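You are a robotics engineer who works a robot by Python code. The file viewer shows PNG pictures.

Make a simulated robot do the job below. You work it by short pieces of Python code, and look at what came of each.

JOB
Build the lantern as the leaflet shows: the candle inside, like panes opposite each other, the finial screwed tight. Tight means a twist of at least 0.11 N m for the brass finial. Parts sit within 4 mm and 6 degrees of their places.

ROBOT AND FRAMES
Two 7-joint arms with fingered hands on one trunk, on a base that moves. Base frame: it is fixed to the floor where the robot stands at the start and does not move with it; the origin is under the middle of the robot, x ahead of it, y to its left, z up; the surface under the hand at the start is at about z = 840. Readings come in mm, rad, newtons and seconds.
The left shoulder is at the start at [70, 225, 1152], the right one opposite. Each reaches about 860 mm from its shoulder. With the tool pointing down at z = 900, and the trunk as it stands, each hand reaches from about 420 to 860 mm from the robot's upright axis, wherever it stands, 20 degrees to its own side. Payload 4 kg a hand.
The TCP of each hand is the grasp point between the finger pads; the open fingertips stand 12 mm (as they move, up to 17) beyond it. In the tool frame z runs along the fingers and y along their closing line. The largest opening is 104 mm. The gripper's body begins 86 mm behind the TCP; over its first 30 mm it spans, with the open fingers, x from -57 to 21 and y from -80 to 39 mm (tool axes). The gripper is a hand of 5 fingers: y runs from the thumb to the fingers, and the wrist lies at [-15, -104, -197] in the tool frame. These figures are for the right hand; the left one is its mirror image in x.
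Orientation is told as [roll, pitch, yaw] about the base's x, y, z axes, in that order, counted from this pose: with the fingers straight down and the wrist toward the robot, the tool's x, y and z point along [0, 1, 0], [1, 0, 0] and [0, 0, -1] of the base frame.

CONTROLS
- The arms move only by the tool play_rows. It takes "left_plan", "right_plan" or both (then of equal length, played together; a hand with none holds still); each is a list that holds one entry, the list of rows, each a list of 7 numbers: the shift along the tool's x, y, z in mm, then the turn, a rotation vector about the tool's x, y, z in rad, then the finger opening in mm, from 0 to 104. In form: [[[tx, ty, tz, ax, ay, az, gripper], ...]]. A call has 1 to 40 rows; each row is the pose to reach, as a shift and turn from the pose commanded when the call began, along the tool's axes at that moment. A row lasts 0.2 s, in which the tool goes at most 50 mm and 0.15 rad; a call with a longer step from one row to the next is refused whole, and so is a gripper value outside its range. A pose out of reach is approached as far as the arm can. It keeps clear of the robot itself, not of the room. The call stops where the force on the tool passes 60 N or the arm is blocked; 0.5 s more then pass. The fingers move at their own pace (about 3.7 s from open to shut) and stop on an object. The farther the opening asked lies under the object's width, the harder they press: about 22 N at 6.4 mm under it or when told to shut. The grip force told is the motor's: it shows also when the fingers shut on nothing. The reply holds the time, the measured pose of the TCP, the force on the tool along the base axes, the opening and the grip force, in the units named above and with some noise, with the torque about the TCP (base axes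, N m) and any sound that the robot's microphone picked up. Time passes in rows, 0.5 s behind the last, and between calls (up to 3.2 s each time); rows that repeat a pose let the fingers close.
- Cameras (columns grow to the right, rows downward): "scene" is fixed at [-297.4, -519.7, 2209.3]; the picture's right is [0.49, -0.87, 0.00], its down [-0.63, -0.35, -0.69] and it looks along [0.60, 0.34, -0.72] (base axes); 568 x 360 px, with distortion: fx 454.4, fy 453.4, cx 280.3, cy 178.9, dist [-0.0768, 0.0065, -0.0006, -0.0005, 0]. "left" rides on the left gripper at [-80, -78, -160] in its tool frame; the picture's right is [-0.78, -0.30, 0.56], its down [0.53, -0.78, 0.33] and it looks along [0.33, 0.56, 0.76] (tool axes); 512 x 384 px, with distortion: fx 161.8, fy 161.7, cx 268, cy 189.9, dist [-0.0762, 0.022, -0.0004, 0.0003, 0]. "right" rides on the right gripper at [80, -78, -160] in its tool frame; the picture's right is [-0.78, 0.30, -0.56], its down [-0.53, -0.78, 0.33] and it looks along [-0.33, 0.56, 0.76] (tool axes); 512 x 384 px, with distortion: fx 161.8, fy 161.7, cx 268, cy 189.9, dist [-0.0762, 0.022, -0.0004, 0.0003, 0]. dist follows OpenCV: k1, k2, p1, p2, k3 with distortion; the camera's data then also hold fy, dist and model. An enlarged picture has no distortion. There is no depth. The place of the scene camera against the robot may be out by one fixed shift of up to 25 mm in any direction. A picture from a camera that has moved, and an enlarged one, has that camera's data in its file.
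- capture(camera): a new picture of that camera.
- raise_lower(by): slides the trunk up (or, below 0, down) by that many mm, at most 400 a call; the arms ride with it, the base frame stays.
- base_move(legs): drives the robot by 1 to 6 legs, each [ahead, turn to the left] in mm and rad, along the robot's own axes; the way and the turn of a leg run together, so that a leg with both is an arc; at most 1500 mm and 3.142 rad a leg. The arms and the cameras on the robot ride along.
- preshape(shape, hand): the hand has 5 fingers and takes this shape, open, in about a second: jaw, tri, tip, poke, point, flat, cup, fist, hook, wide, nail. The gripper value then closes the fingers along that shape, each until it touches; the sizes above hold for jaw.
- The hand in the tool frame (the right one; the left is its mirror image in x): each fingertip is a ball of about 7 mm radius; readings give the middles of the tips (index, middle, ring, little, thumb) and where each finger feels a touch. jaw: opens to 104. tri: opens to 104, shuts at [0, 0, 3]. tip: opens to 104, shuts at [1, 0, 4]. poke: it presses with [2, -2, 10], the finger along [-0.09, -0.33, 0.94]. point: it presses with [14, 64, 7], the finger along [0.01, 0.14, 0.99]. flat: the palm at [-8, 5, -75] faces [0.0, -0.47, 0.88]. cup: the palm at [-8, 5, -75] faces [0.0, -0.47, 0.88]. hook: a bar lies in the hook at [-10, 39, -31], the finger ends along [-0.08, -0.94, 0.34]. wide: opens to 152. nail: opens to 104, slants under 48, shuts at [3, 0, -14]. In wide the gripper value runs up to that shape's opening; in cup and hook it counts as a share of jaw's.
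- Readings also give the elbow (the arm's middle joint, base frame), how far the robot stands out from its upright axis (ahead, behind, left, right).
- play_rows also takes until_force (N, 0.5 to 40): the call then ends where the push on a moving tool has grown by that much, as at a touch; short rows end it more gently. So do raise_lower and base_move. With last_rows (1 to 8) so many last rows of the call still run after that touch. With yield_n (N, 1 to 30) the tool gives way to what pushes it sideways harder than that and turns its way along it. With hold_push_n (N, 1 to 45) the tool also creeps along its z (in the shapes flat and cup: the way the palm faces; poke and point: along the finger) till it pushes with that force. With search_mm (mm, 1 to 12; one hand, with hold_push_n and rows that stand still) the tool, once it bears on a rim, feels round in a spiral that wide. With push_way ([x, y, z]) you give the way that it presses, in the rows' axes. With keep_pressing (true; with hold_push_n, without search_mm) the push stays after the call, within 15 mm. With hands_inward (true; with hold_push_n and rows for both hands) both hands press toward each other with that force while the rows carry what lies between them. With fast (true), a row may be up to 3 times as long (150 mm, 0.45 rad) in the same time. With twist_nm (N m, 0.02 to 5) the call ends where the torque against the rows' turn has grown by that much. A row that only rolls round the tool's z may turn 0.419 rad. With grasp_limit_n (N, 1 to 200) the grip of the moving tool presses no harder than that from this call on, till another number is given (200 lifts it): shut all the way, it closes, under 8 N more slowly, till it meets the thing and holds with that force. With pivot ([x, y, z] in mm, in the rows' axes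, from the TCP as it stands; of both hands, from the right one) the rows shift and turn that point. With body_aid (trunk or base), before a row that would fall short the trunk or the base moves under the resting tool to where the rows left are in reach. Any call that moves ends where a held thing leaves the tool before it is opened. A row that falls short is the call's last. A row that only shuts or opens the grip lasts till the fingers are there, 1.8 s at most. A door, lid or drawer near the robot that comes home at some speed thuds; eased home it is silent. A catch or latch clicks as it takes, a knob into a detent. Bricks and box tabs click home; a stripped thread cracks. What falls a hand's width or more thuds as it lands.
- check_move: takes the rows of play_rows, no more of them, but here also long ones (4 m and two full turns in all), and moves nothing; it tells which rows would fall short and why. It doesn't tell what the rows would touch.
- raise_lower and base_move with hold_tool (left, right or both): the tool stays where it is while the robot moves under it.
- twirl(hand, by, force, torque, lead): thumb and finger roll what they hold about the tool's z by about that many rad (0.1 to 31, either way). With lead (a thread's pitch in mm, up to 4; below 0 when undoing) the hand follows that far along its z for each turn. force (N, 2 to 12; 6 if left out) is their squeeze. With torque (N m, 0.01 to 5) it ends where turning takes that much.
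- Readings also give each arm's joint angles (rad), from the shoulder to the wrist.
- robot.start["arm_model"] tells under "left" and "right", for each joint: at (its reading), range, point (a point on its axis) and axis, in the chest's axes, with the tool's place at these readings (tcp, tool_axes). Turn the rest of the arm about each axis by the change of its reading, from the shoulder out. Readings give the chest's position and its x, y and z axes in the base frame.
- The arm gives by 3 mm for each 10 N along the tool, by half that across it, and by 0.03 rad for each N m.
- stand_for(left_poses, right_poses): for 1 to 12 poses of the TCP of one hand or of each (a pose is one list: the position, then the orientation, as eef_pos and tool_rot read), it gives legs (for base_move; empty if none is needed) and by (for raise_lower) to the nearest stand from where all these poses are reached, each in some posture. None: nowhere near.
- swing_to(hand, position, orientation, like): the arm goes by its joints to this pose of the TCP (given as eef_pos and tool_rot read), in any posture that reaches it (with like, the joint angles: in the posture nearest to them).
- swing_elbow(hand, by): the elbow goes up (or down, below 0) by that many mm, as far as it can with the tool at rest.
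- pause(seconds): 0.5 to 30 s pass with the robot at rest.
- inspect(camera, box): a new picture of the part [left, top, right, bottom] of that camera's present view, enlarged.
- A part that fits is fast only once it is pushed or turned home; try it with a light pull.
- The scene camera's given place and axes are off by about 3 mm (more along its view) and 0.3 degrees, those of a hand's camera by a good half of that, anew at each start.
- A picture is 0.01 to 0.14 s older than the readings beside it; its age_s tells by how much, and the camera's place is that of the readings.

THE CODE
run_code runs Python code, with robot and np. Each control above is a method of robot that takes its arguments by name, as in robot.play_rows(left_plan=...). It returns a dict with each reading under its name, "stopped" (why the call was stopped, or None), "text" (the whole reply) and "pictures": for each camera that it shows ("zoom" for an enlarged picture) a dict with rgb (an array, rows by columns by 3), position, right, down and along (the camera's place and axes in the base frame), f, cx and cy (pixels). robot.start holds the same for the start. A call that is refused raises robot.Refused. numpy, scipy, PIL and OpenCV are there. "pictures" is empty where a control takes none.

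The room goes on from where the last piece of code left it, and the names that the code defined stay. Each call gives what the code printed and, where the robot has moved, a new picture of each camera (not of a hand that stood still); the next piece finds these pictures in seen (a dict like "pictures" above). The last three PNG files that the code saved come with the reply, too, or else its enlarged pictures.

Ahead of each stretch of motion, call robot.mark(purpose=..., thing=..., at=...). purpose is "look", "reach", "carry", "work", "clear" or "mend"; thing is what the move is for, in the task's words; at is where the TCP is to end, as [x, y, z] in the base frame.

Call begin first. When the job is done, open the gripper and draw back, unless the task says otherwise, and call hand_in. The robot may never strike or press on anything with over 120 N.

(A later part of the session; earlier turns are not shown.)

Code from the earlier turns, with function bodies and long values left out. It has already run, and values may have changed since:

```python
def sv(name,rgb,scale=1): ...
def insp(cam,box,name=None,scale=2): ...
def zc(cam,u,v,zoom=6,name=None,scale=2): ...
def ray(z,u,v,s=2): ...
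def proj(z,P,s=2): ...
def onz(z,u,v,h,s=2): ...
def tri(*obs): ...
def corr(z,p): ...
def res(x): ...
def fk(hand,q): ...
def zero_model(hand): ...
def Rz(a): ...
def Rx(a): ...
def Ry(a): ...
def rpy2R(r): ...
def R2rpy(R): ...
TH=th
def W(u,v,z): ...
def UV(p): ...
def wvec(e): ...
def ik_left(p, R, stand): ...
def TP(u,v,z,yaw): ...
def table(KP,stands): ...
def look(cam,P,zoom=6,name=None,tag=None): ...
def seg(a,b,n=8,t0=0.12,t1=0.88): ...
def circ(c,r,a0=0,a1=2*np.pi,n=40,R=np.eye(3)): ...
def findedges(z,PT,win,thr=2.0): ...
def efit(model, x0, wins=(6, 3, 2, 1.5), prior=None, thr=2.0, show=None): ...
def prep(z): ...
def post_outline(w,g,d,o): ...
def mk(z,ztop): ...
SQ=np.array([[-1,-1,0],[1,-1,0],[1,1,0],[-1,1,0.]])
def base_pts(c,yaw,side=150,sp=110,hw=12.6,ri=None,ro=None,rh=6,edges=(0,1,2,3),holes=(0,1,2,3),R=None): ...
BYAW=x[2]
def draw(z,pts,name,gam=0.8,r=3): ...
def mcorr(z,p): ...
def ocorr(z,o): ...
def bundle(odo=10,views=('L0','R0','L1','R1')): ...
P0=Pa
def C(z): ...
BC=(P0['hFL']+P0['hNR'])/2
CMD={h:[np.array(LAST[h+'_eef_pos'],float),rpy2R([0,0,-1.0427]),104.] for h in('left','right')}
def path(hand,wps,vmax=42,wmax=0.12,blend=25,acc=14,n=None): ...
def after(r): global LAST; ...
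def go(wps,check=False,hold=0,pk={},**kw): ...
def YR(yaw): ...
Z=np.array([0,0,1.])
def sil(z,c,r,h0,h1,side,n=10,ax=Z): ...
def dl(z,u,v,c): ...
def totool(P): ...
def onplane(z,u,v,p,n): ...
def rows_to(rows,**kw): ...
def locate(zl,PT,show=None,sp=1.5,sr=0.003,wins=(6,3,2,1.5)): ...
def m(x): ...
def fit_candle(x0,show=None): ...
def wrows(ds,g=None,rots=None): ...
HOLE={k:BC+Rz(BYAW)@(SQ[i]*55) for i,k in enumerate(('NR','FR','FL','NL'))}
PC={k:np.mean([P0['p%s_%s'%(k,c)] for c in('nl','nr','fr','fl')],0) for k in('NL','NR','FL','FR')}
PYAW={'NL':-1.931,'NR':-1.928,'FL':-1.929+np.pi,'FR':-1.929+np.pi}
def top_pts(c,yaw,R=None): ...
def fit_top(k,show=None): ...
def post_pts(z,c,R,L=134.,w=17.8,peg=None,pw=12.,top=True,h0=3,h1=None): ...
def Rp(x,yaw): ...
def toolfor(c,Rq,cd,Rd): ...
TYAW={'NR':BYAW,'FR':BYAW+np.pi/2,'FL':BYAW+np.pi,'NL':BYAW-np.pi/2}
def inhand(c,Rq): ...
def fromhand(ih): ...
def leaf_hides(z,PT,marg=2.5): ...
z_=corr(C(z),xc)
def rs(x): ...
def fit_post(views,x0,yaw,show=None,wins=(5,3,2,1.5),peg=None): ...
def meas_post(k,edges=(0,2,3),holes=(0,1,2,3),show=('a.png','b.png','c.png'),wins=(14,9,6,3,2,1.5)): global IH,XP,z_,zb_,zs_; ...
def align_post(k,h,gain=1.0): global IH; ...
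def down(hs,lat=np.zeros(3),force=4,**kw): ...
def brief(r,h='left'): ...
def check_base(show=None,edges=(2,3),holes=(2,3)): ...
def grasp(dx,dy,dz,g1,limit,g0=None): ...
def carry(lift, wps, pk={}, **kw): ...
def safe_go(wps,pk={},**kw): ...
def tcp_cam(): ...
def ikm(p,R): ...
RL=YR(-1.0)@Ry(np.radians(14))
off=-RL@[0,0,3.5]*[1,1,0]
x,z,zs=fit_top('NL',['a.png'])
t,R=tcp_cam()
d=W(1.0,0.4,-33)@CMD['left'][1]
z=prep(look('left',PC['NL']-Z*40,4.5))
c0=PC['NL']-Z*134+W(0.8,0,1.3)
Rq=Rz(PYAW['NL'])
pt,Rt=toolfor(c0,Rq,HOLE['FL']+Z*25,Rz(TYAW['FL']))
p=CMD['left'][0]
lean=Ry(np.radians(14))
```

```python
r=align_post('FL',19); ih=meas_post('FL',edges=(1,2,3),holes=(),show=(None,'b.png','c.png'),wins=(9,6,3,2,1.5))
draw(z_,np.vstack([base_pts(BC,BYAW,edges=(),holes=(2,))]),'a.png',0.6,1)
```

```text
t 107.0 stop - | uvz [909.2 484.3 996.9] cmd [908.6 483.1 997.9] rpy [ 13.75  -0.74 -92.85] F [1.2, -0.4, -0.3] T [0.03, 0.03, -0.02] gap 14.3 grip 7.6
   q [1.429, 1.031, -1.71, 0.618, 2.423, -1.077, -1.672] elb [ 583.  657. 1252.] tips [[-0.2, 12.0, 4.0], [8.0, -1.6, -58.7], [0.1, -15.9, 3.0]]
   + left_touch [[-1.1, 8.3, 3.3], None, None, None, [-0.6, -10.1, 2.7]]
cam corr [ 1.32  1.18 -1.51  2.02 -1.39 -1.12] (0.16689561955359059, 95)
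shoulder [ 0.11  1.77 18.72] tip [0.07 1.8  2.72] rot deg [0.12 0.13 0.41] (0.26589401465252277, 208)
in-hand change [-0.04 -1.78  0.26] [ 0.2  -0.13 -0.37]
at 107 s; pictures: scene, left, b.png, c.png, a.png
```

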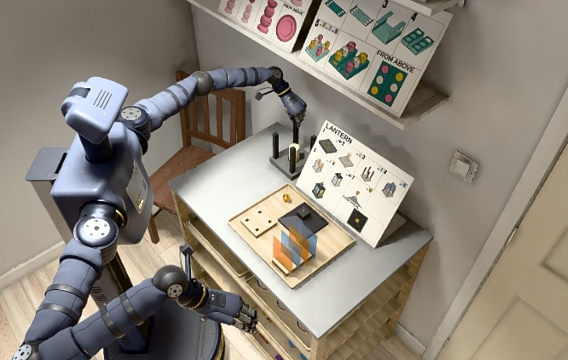

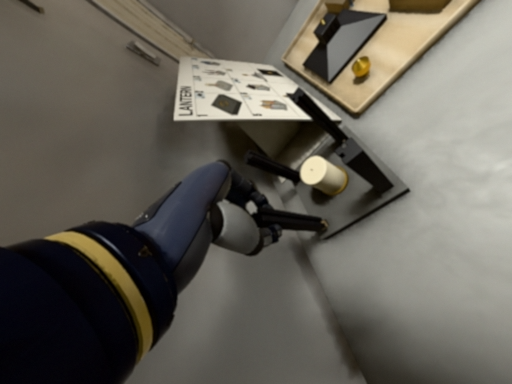

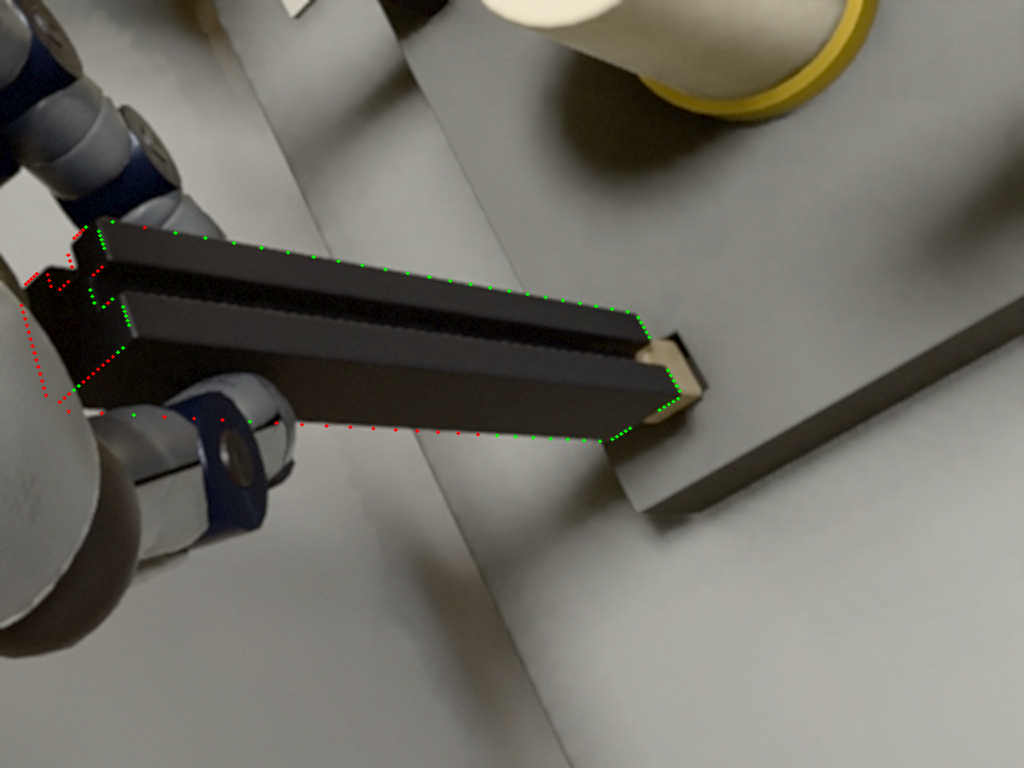

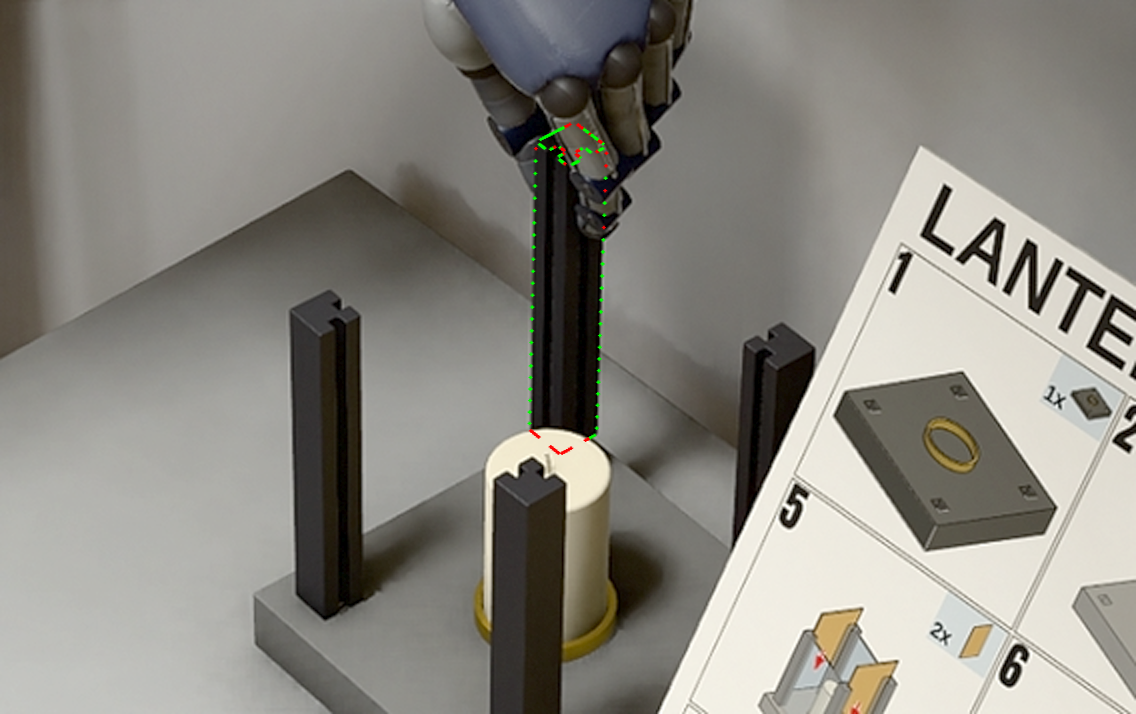

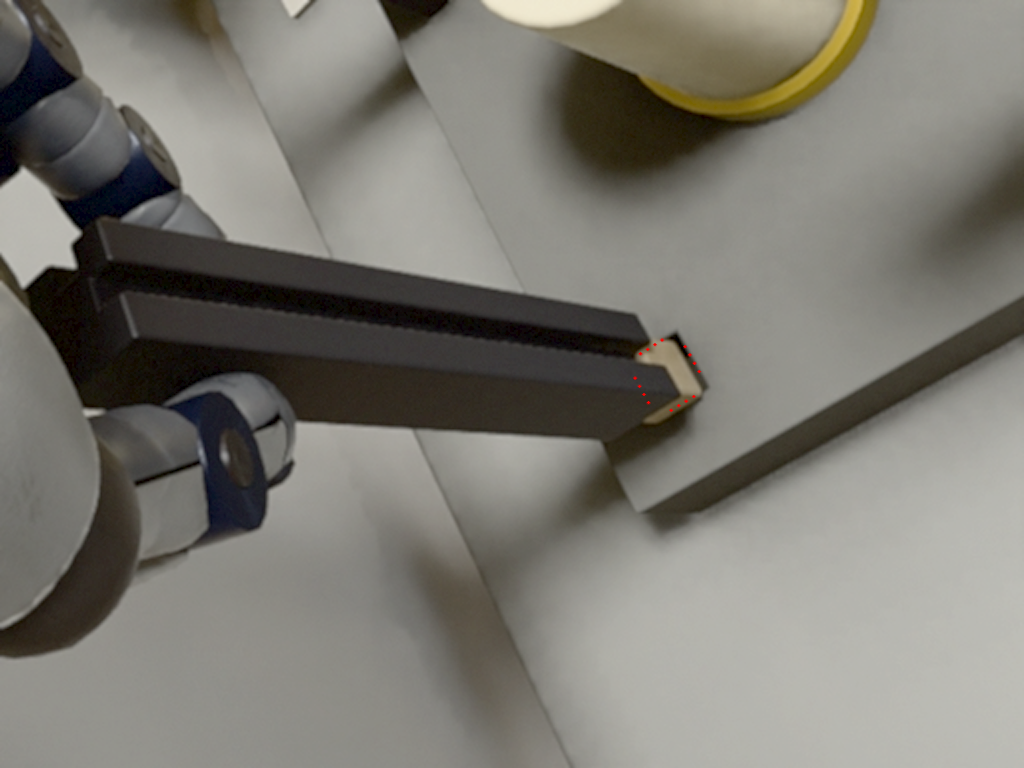

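```python
IH=ih
r=rows_to(wrows([W(-0.05,-1.7,-0.6)]))
ih=meas_post('FL',edges=(1,2,3),holes=(),show=(None,'b.png',None),wins=(9,6,3,2,1.5))
```

```text
t 107.5 stop - | uvz [909.8 482.2 996.6] cmd [908.5 481.4 997.3] rpy [ 13.92  -0.74 -92.68] F [0.7, -0.1, 0.2] T [0.02, 0.0, 0.01] gap 13.5 grip 7.8
   q [1.429, 1.028, -1.71, 0.616, 2.424, -1.073, -1.67] elb [ 580.  656. 1252.] tips [[-1.3, 12.9, 3.5], [8.0, -1.6, -58.7], [-1.1, -14.8, 2.7]]
   + left_touch [[-0.4, 9.8, 4.0], None, None, None, [-1.3, -9.2, 2.4]]
cam corr [ 1.69  0.38 -1.31  1.26 -1.85 -0.48] (0.16734998152641162, 96)
shoulder [ 0.16 -1.08 18.67] tip [ 0.12 -1.14  2.67] rot deg [-0.22  0.14  2.25] (0.2561309757840878, 196)
in-hand change [ 0.27  1.15 -0.49] [ 0.11  0.03 -1.87]
at 108 s; pictures: scene, b.png
```

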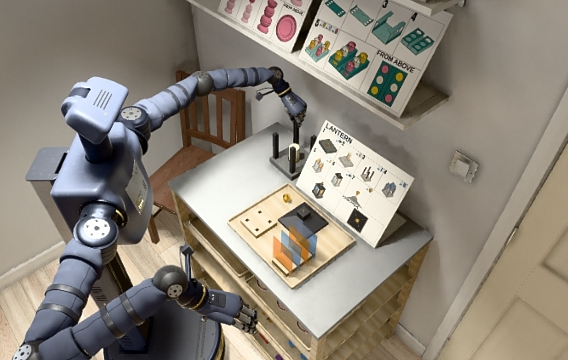

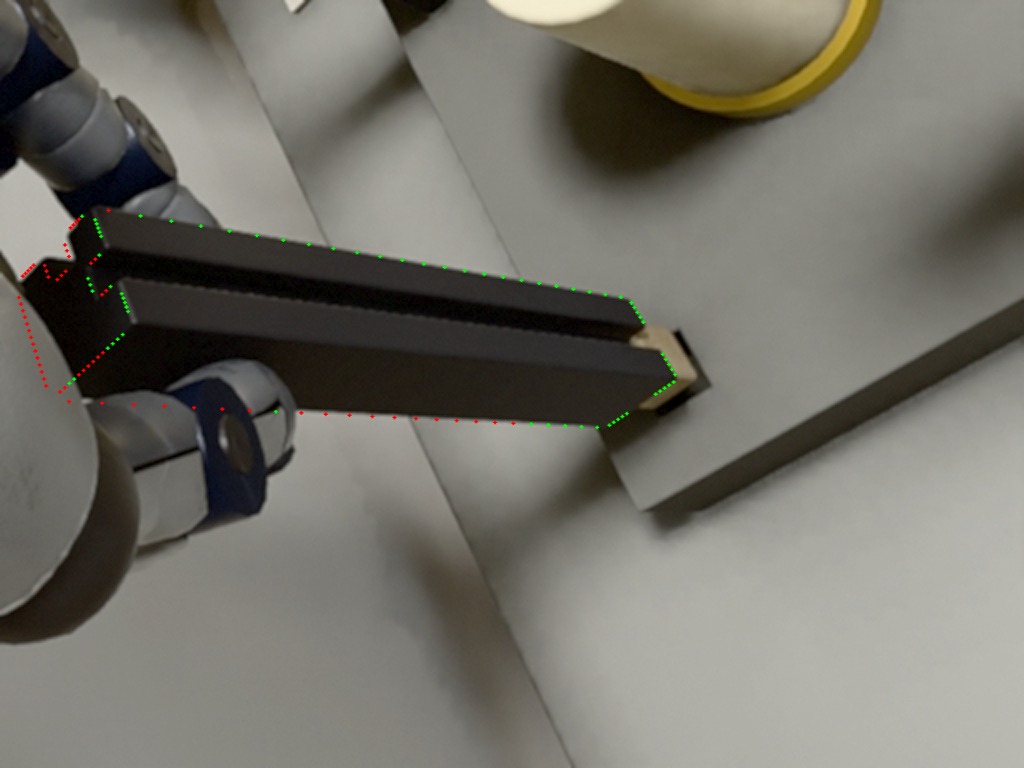

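```python
r=align_post('FL',17.8); ih=meas_post('FL',edges=(1,2,3),holes=(),show=(None,'b.png',None),wins=(9,6,3,2,1.5))
```

```text
t 108.7 stop - | uvz [908.8 482.4 996.6] cmd [908.  482.  996.4] rpy [ 13.52  -0.63 -95.03] F [0.0, 0.5, -0.3] T [-0.03, 0.01, -0.02] gap 13.5 grip 7.5
   q [1.419, 0.997, -1.696, 0.546, 2.433, -1.133, -1.726] elb [ 585.  644. 1250.] tips [[-1.3, 12.9, 3.5], [8.0, -1.6, -58.7], [-1.1, -14.8, 2.7]]
   + left_touch [[0.2, 9.1, 3.8], None, None, None, [-0.9, -9.0, 3.1]]
cam corr [ 0.21  1.31 -0.19  1.05 -0.49 -1.87] (0.14825187156362485, 98)
shoulder [-0.93 -0.7  17.96] tip [-1.07 -0.74  1.96] rot deg [-0.15  0.5   0.29] (0.2697310539358007, 197)
in-hand change [-0.8   0.78 -0.35] [-0.12 -0.48 -0.33]
at 109 s; pictures: scene, b.png
```

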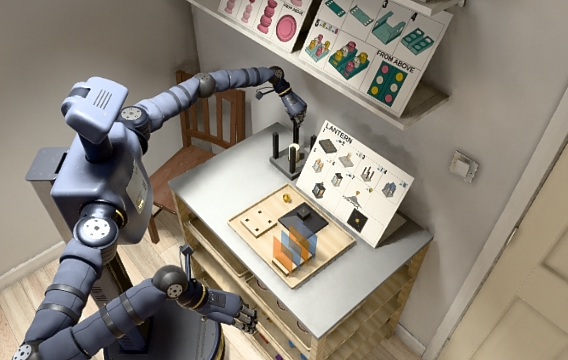

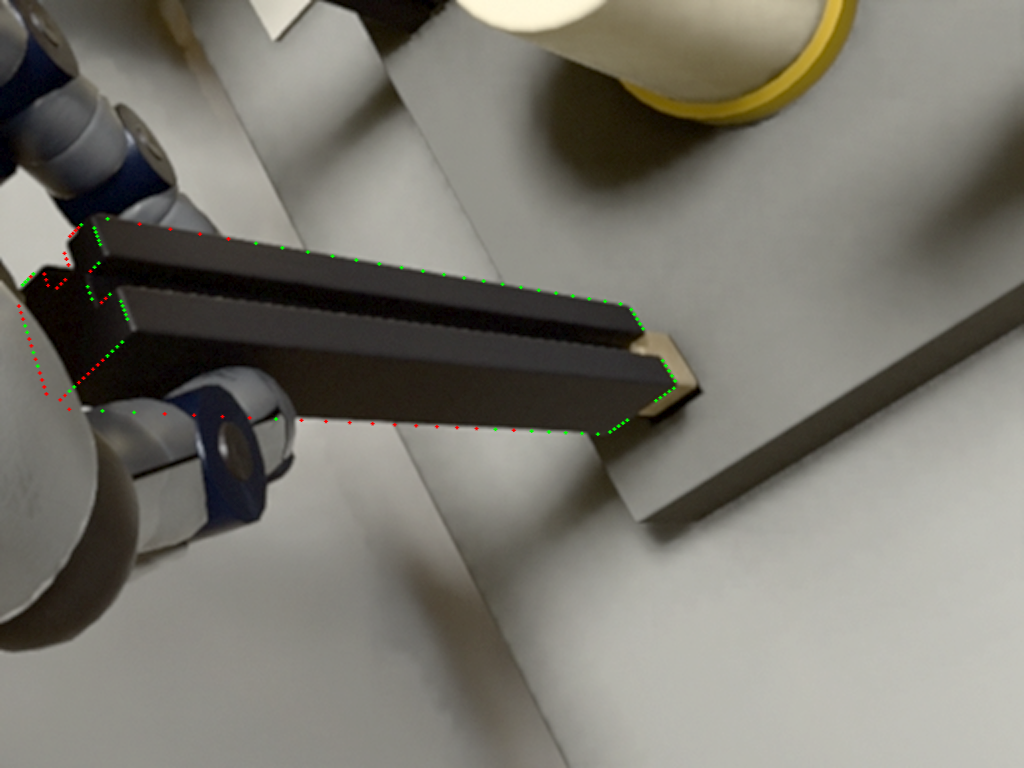

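```python
IH=ih
r=down([0.2,0.8,2,4,6,9,12,15,17.5,19.5,21.5],W(1.0,0.75,0),3)
ih=meas_post('FL',edges=(1,2,3),holes=(),show=(None,'b.png',None),wins=(9,6,3,2,1.5))
```

```text
t 111.3 stop stopped in row 11 (left hand): the force on the tool changed by as much as was asked; the  | uvz [908.4 482.8 980.6] cmd [909.  482.8 974.9] rpy [ 13.52  -0.63 -95.03] F [-0.1, 0.1, 0.8] T [-0.01, 0.0, 0.02] gap 13.4 grip 7.5
   q [1.37, 0.962, -1.665, 0.48, 2.449, -1.138, -1.768] elb [ 588.  634. 1237.] tips [[-1.3, 12.9, 3.5], [8.0, -1.6, -58.7], [0.2, -14.7, 2.6]]
   + left_touch [[-0.1, 8.1, 3.9], None, None, None, [0.8, -8.8, 2.6]]
went down 16.0
cam corr [ 1.74  1.64 -0.96  1.8  -1.96 -1.92] (0.17278880613166223, 95)
shoulder [-0.15  0.29  1.66] tip [ -0.49   0.26 -14.34] rot deg [-0.14  1.2  -1.96] (0.2430658030064552, 182)
in-hand change [-0.35 -0.22  0.43] [-0.6  -0.72  2.17]
at 111 s; pictures: scene, left, b.png
```

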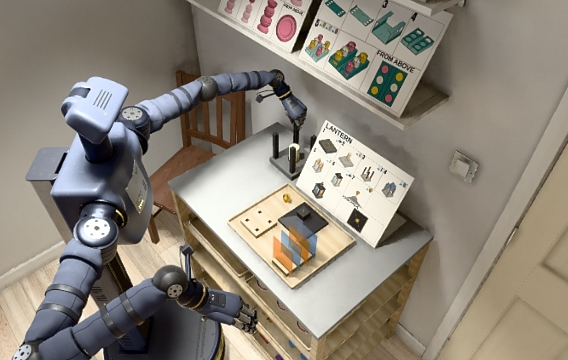

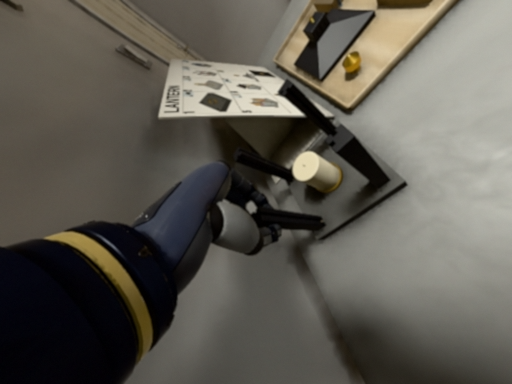

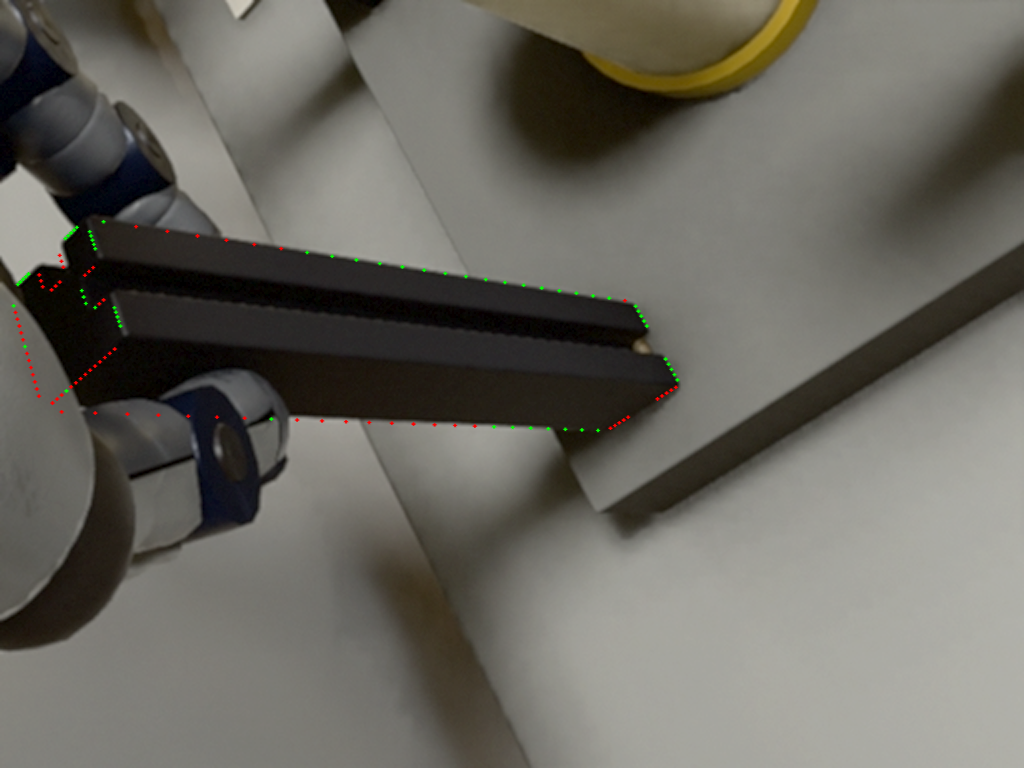

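```python
PANE={k:(P0[k+'L']+P0[k+'R'])/2 for k in('o1','b1','o2','b2')}
PYW={k:np.arctan2(*(P0[k+'L']-P0[k+'R'])[[1,0]])-np.pi/2 for k in PANE}
for k in PANE:
    print(k,UV(PANE[k]).round(1),np.degrees(PYW[k]-TH).round(2),[ (ikm(PANE[k]+Z*h,YR(-1)@Ry(np.radians(tl))) or [None])[0] for tl in (0,18) for h in(-10,150)])
robot.mark(purpose="work",thing="post",at=(CMD['left'][0]-Z*1).tolist())
r=rows_to(wrows([W(-0.6,0,-1.5),W(-1.2,0,-3)]))
p,R,_=CMD['left']
robot.mark(purpose="clear",thing="post",at=(p+Z*60).tolist())
r=rows_to([[0,0,0,0,0,0,34]])
robot.mark(purpose="reach",thing="blue pane",at=(PANE['b2']-Z*9).tolist())
r=safe_go([(p+Z*70,None,36),(PANE['b2']+W(15,25,85),YR(-1),70)],pk=dict(blend=30,acc=11))
r=after(robot.preshape(shape='tri',hand='left')); CMD['left'][2]=104
check_base(['c.png'],holes=())
```

```text
o1 [468.3  65.7 975.4] -0.93 [np.float64(0.39), np.float64(0.4), np.float64(0.23), np.float64(0.22)]
b1 [504.6  65.4 975.4] -0.85 [np.float64(0.44), np.float64(0.44), np.float64(0.27), np.float64(0.26)]
o2 [540.8  64.9 975.4] -0.67 [np.float64(0.49), np.float64(0.49), np.float64(0.3), np.float64(0.29)]
b2 [576.9  64.3 975.4] -0.77 [np.float64(0.53), np.float64(0.52), np.float64(0.32), np.float64(0.31)]
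t 112.0 stop - | uvz [907.6 482.5 977.7] cmd [907.8 482.8 977.6] rpy [ 13.69  -0.57 -94.86] F [-0.7, -0.5, 4.8] T [-0.02, -0.02, 0.05] gap 13.4 grip 7.6
   q [1.367, 0.97, -1.663, 0.501, 2.447, -1.126, -1.763] elb [ 590.  636. 1238.] tips [[-1.3, 12.9, 3.5], [8.0, -1.6, -58.7], [0.2, -14.7, 2.6]]
   + left_touch [[0.3, 9.1, 4.2], None, None, None, [0.0, -8.9, 3.0]]
t 114.3 stop - | uvz [908.6 480.6 977.6] cmd [907.8 482.8 977.6] rpy [ 13.69  -0.4  -95.03] F [0.0, 1.1, 0.2] T [0.0, 0.0, 0.01] gap 33.6 grip 0.0
   q [1.37, 0.972, -1.663, 0.506, 2.442, -1.126, -1.758] elb [ 583.  637. 1238.] tips [[-1.0, 24.4, 4.0], [8.3, -4.5, -47.9], [0.0, -24.9, 2.5]]
   + left_mean force [-0.01, 0.15, 0.26]
t 118.7 stop - | uvz [ 592.4   89.7 1059. ] cmd [ 591.9   89.3 1060.4] rpy [ 0.06 -0.11 -1.  ] F [-0.6, 0.8, -0.1] T [0.01, -0.01, 0.01] gap 69.7 grip 0.1
   q [1.716, 0.239, -1.859, 1.429, 1.127, -1.543, 1.911] elb [ 550.  403. 1321.] tips [[0.2, 41.9, 4.3], [8.3, -4.5, -47.9], [-0.2, -42.6, 4.1]]
t 119.6 stop - | uvz [ 592.5   89.7 1058.8] cmd [ 591.9   89.3 1060.4] rpy [ 0.06 -0.11 -1.12] F [-0.4, -0.3, -0.2] T [-0.01, 0.0, 0.02] gap 102.2 grip 0.0
   q [1.716, 0.241, -1.859, 1.429, 1.127, -1.543, 1.911] elb [ 550.  403. 1321.] tips [[-8.5, 58.0, 3.4], [9.0, 54.9, 4.1], [-1.0, -59.1, 2.7]]
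base shift [ 2.04 -0.02  0.  ] 0.08 (0.07945301635017965, 23)
at 120 s; pictures: scene, left, c.png
```

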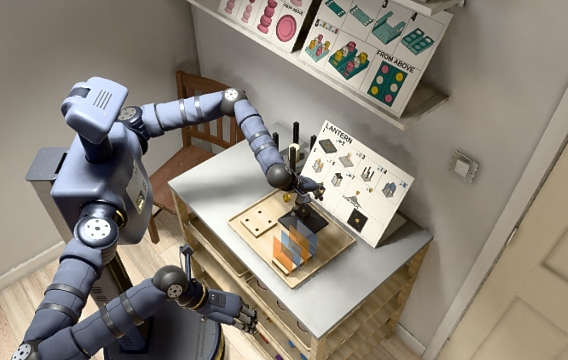

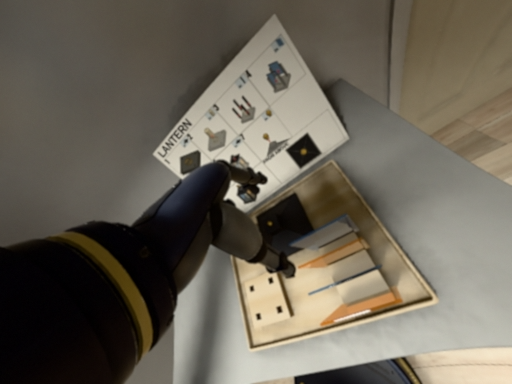

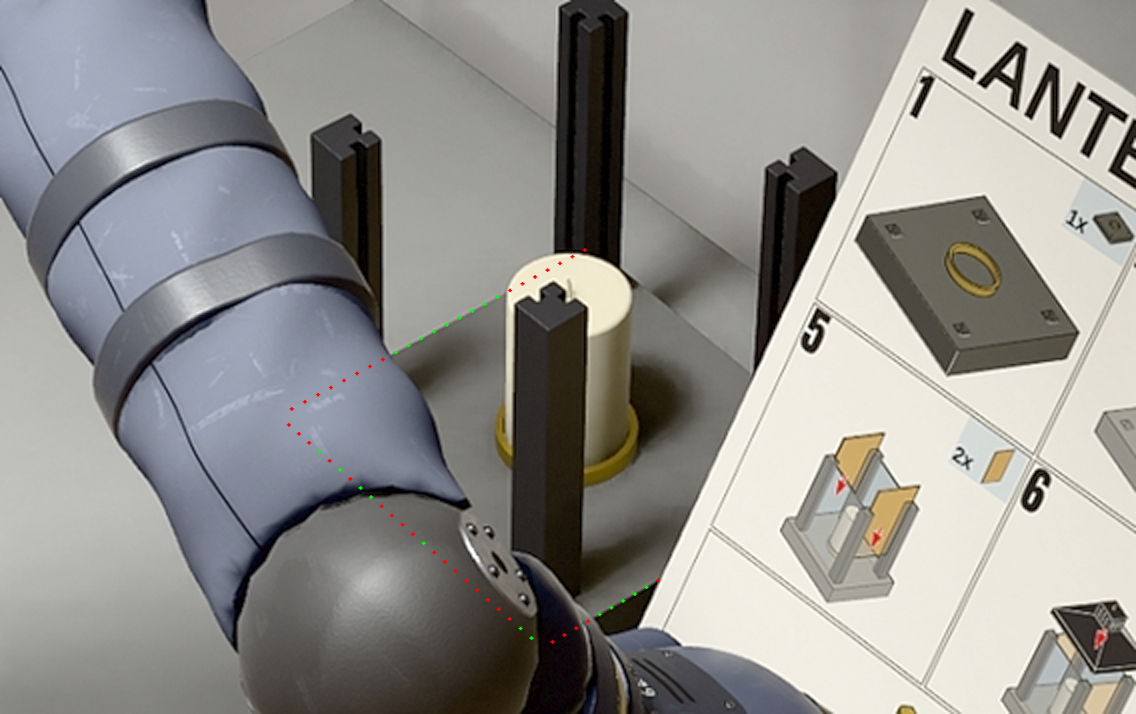

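```python
CMD['left'][2]=15
r=go([(PANE['b2']+W(0.5,0,45),YR(-0.8)),(PANE['b2']+W(0.5,0,17),)],pk=dict(vmax=6.5,acc=4,blend=20))
def panetop_pts(c,R,w=99.,t=2.8):
    K=c+(SQ*[t/2,w/2,0])@R.T
    return np.vstack([seg(K[0],K[1],3,.35,.65),seg(K[1],K[2],25),seg(K[2],K[3],3,.35,.65),seg(K[3],K[0],25)])
def view_pane(k):
    z=prep(look('left',PANE[k],3)); zs=prep(look('scene',PANE[k],6))
    PT=np.vstack([panetop_pts(PANE[j],Rz(PYW[j])) for j in PANE]); draw(C(z),PT,'a.png',r=1); draw(C(zs),PT,'b.png',r=1)
    t,R=tcp_cam(); print('pane - tcp (uvz)',UV(PANE[k]-t-R@[0,0,3.5]).round(1)); return z,zs
z,zs=view_pane('b2')
```

```text
t 122.8 stop - | uvz [577.4  64.4 990.4] cmd [577.4  64.3 992.4] rpy [ 0.06 -0.11 -1.12] F [0.4, 0.3, 0.0] T [-0.02, 0.02, -0.02] gap 15.2 grip 0.2
   q [1.597, 0.131, -1.913, 1.3, 1.065, -1.468, 1.962] elb [ 536.  372. 1281.] tips [[-7.9, 13.8, 4.3], [9.2, 15.1, 4.1], [0.2, -16.2, 3.0]]
pane - tcp (uvz) [ -1.2  -0.1 -11.5]
at 123 s; pictures: scene, left, a.png, b.png
```

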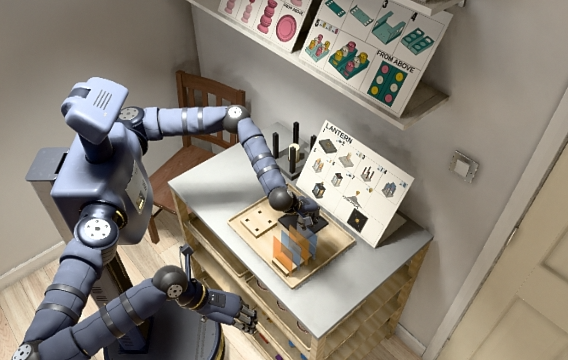

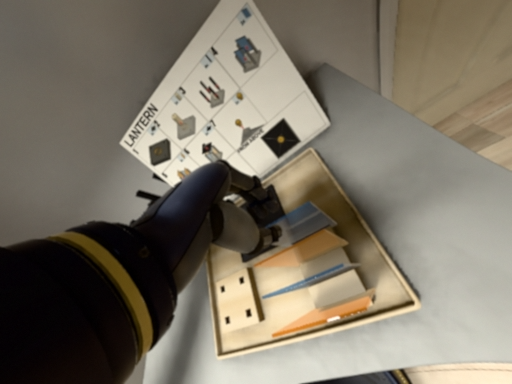

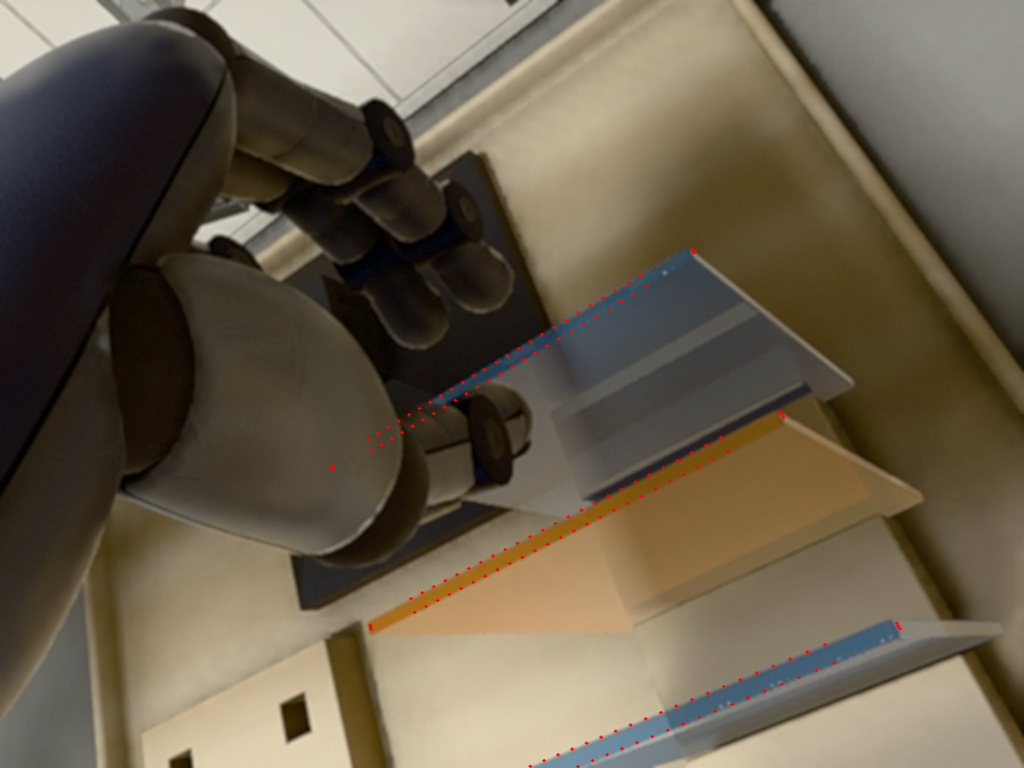

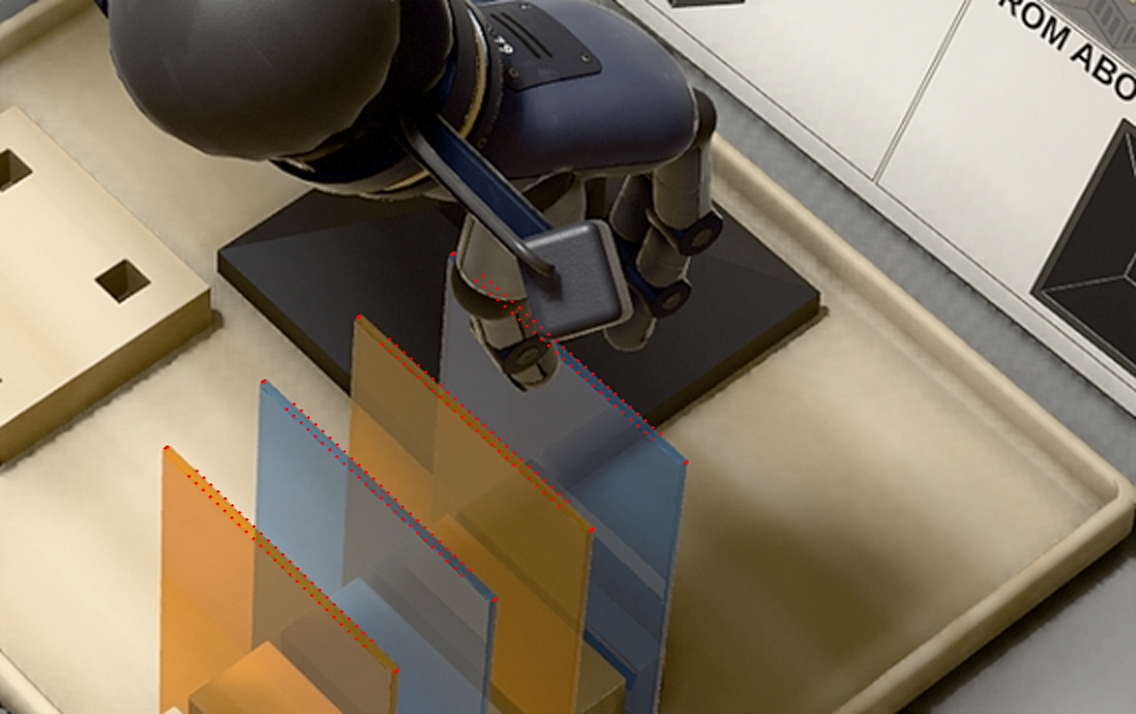

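```python
t,R=tcp_cam()
for n,a,b in(('thumb DIP',(488,437),(527,355)),('idx DIP',(463,210),(672,297)),('idx PIP',(391,133),(702,235)),('idx MCP',(185,35),(698,112))):
    P,e=tri((C(z),*a),(C(zs),*b)); print(n,((P-t)@R).round(1),e)
r=grasp(0,-0.3,26,0,12)
z=prep(look('left',PANE['b2']-Z*40,3)); draw(C(z),None,'a.png',0.7)
```

```text
thumb DIP [ -5.6 -23.   -9.6] [0.6, 0.6]
idx DIP [-13.8  26.1  -3. ] [0.0, 0.0]
idx PIP [-17.2  32.4 -29.8] [0.3, 0.3]
idx MCP [-12.1  32.6 -78. ] [0.3, 0.3]
t 125.0 stop - | uvz [577.6  64.3 963.6] cmd [577.1  64.3 966.4] rpy [ 0.06 -0.11 -1.12] F [0.7, 0.0, 0.1] T [0.03, -0.01, 0.0] gap 0.0 grip 11.7
   q [1.55, 0.119, -1.927, 1.272, 1.028, -1.44, 1.976] elb [ 533.  365. 1268.] tips [[-9.6, 5.5, 3.2], [9.4, 6.3, 4.2], [0.0, -7.2, 2.7]]
   + left_mean force [0.28, -0.08, 0.22]
   + left_touch [[-9.1, 1.4, 3.7], [8.7, 1.1, 3.1], None, None, [-0.5, -1.7, 3.3]]
at 125 s; pictures: scene, left, a.png
```

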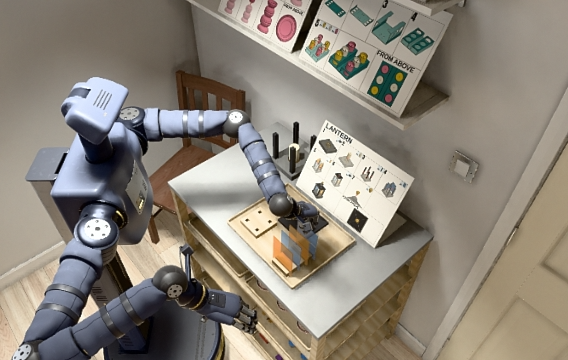

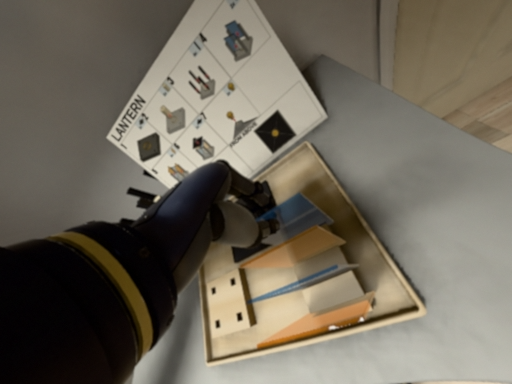

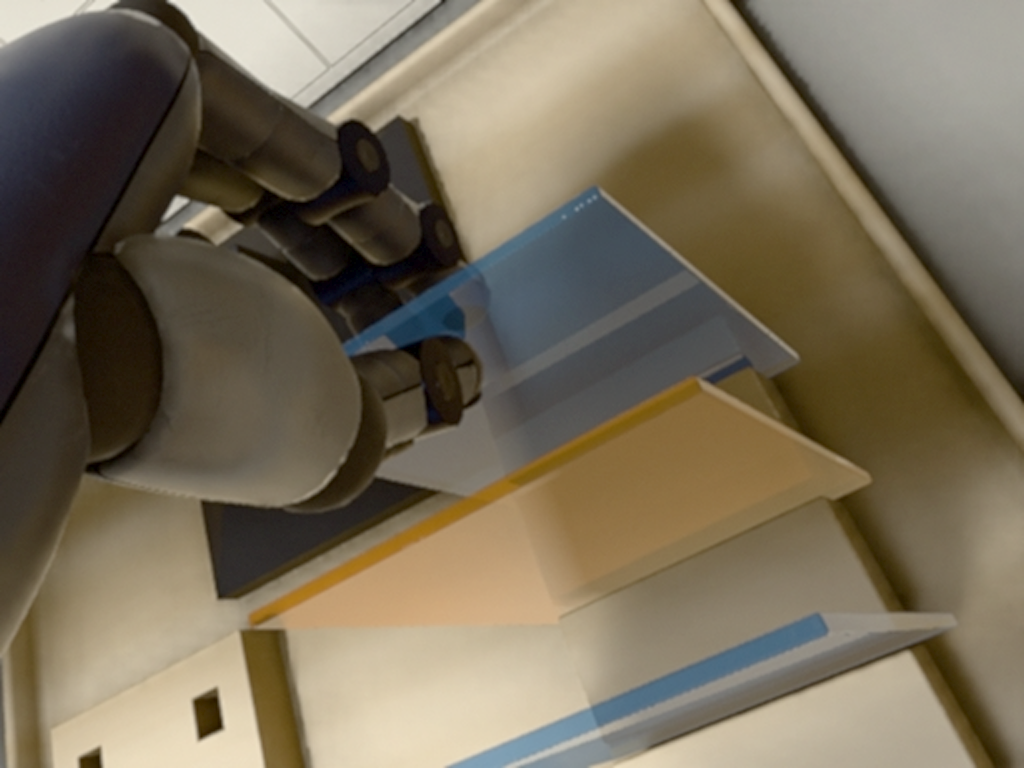

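```python
PH_=133.; ZT=997.4
SLOT={'near':('NR','NL',BYAW),'far':('FR','FL',BYAW),'right':('NR','FR',BYAW-np.pi/2),'left':('NL','FL',BYAW-np.pi/2)}
TOP={k:np.r_[HOLE[k][:2],ZT,TYAW[k]] for k in HOLE}
def slot_pose(s):
    a,b,yw=SLOT[s]; e=Rz(yw)@[0,1,0]
    ga=TOP[a][:3]+Rz(TOP[a][3]-TYAW[a])@e*7; gb=TOP[b][:3]-Rz(TOP[b][3]-TYAW[b])@e*7
    return (ga+gb)/2,Rz(np.arctan2(*(gb-ga)[[1,0]])-np.pi/2),np.linalg.norm(gb-ga)+5
c0=PANE['b2']-Z*PH_; Rq=Rz(PYW['b2']); IH=inhand(c0,Rq)
cs,Rs,_=slot_pose('near'); pt,Rt=toolfor(c0,Rq,cs+Z*8,Rs); print(UV(pt))
robot.mark(purpose="carry",thing="blue pane",at=(pt-Z*142).tolist())
p=CMD['left'][0]
r=carry((3,9,17),[(p+Z*125,),(W(705,400,pt[2]+10),Rt),(pt+Z*10,),(pt,)],pk=dict(blend=25,vmax=36,acc=9))
def pane_pts(z,c,R,w=99.,t=2.8,H=133.):
    d=R.T@(z['position']-c); sx=np.sign(d[0]); T=lambda *p: c+R@np.array(p,float); a=t/2; b=w/2; o=[]
    o.append(seg(T(sx*a,-b,0),T(sx*a,b,0),40,0.02,0.98))
    for sy in(-1,1):
        xx=-sx*a if sy*d[1]>b else sx*a
        o.append(seg(T(xx,sy*b,0),T(xx,sy*b,H),30,0.02,0.98))
    o.append(seg(T(-sx*a,-b,H),T(-sx*a,b,H),30,0.02,0.98))
    return np.vstack(o)
c,Rq=fromhand(IH)
zb=prep(look('left',c+Z*30,2.0)); z=prep(look('left',c,4.2)); zs=prep(look('scene',c+Z*45,6))
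for zz,nm in((zb,'a.png'),(z,'b.png'),(zs,'c.png')): draw(C(zz),np.vstack([pane_pts(C(zz),c,Rq)]+[top_pts(TOP[k][:3],TOP[k][3]) for k in TOP]),nm,0.7,1)
```

```text
[ 795.697  434.107 1129.4  ]
t 130.0 stop - | uvz [ 796.   434.2 1127.5] cmd [ 795.7  434.1 1129.4] rpy [-0.06  0.11 -2.67] F [0.0, -0.5, -0.7] T [-0.01, 0.02, -0.04] gap 0.4 grip 11.8
   q [1.944, 1.271, -1.89, 1.742, 1.096, -1.314, 1.182] elb [ 546.  728. 1318.] tips [[-9.6, 5.5, 3.2], [9.1, 5.3, 2.7], [0.0, -7.2, 2.7]]
   + left_touch [[-8.8, 1.0, 3.4], [8.4, 0.9, 3.1], None, None, [0.0, -1.2, 2.2]]
at 130 s; pictures: scene, left, a.png, b.png, c.png
```

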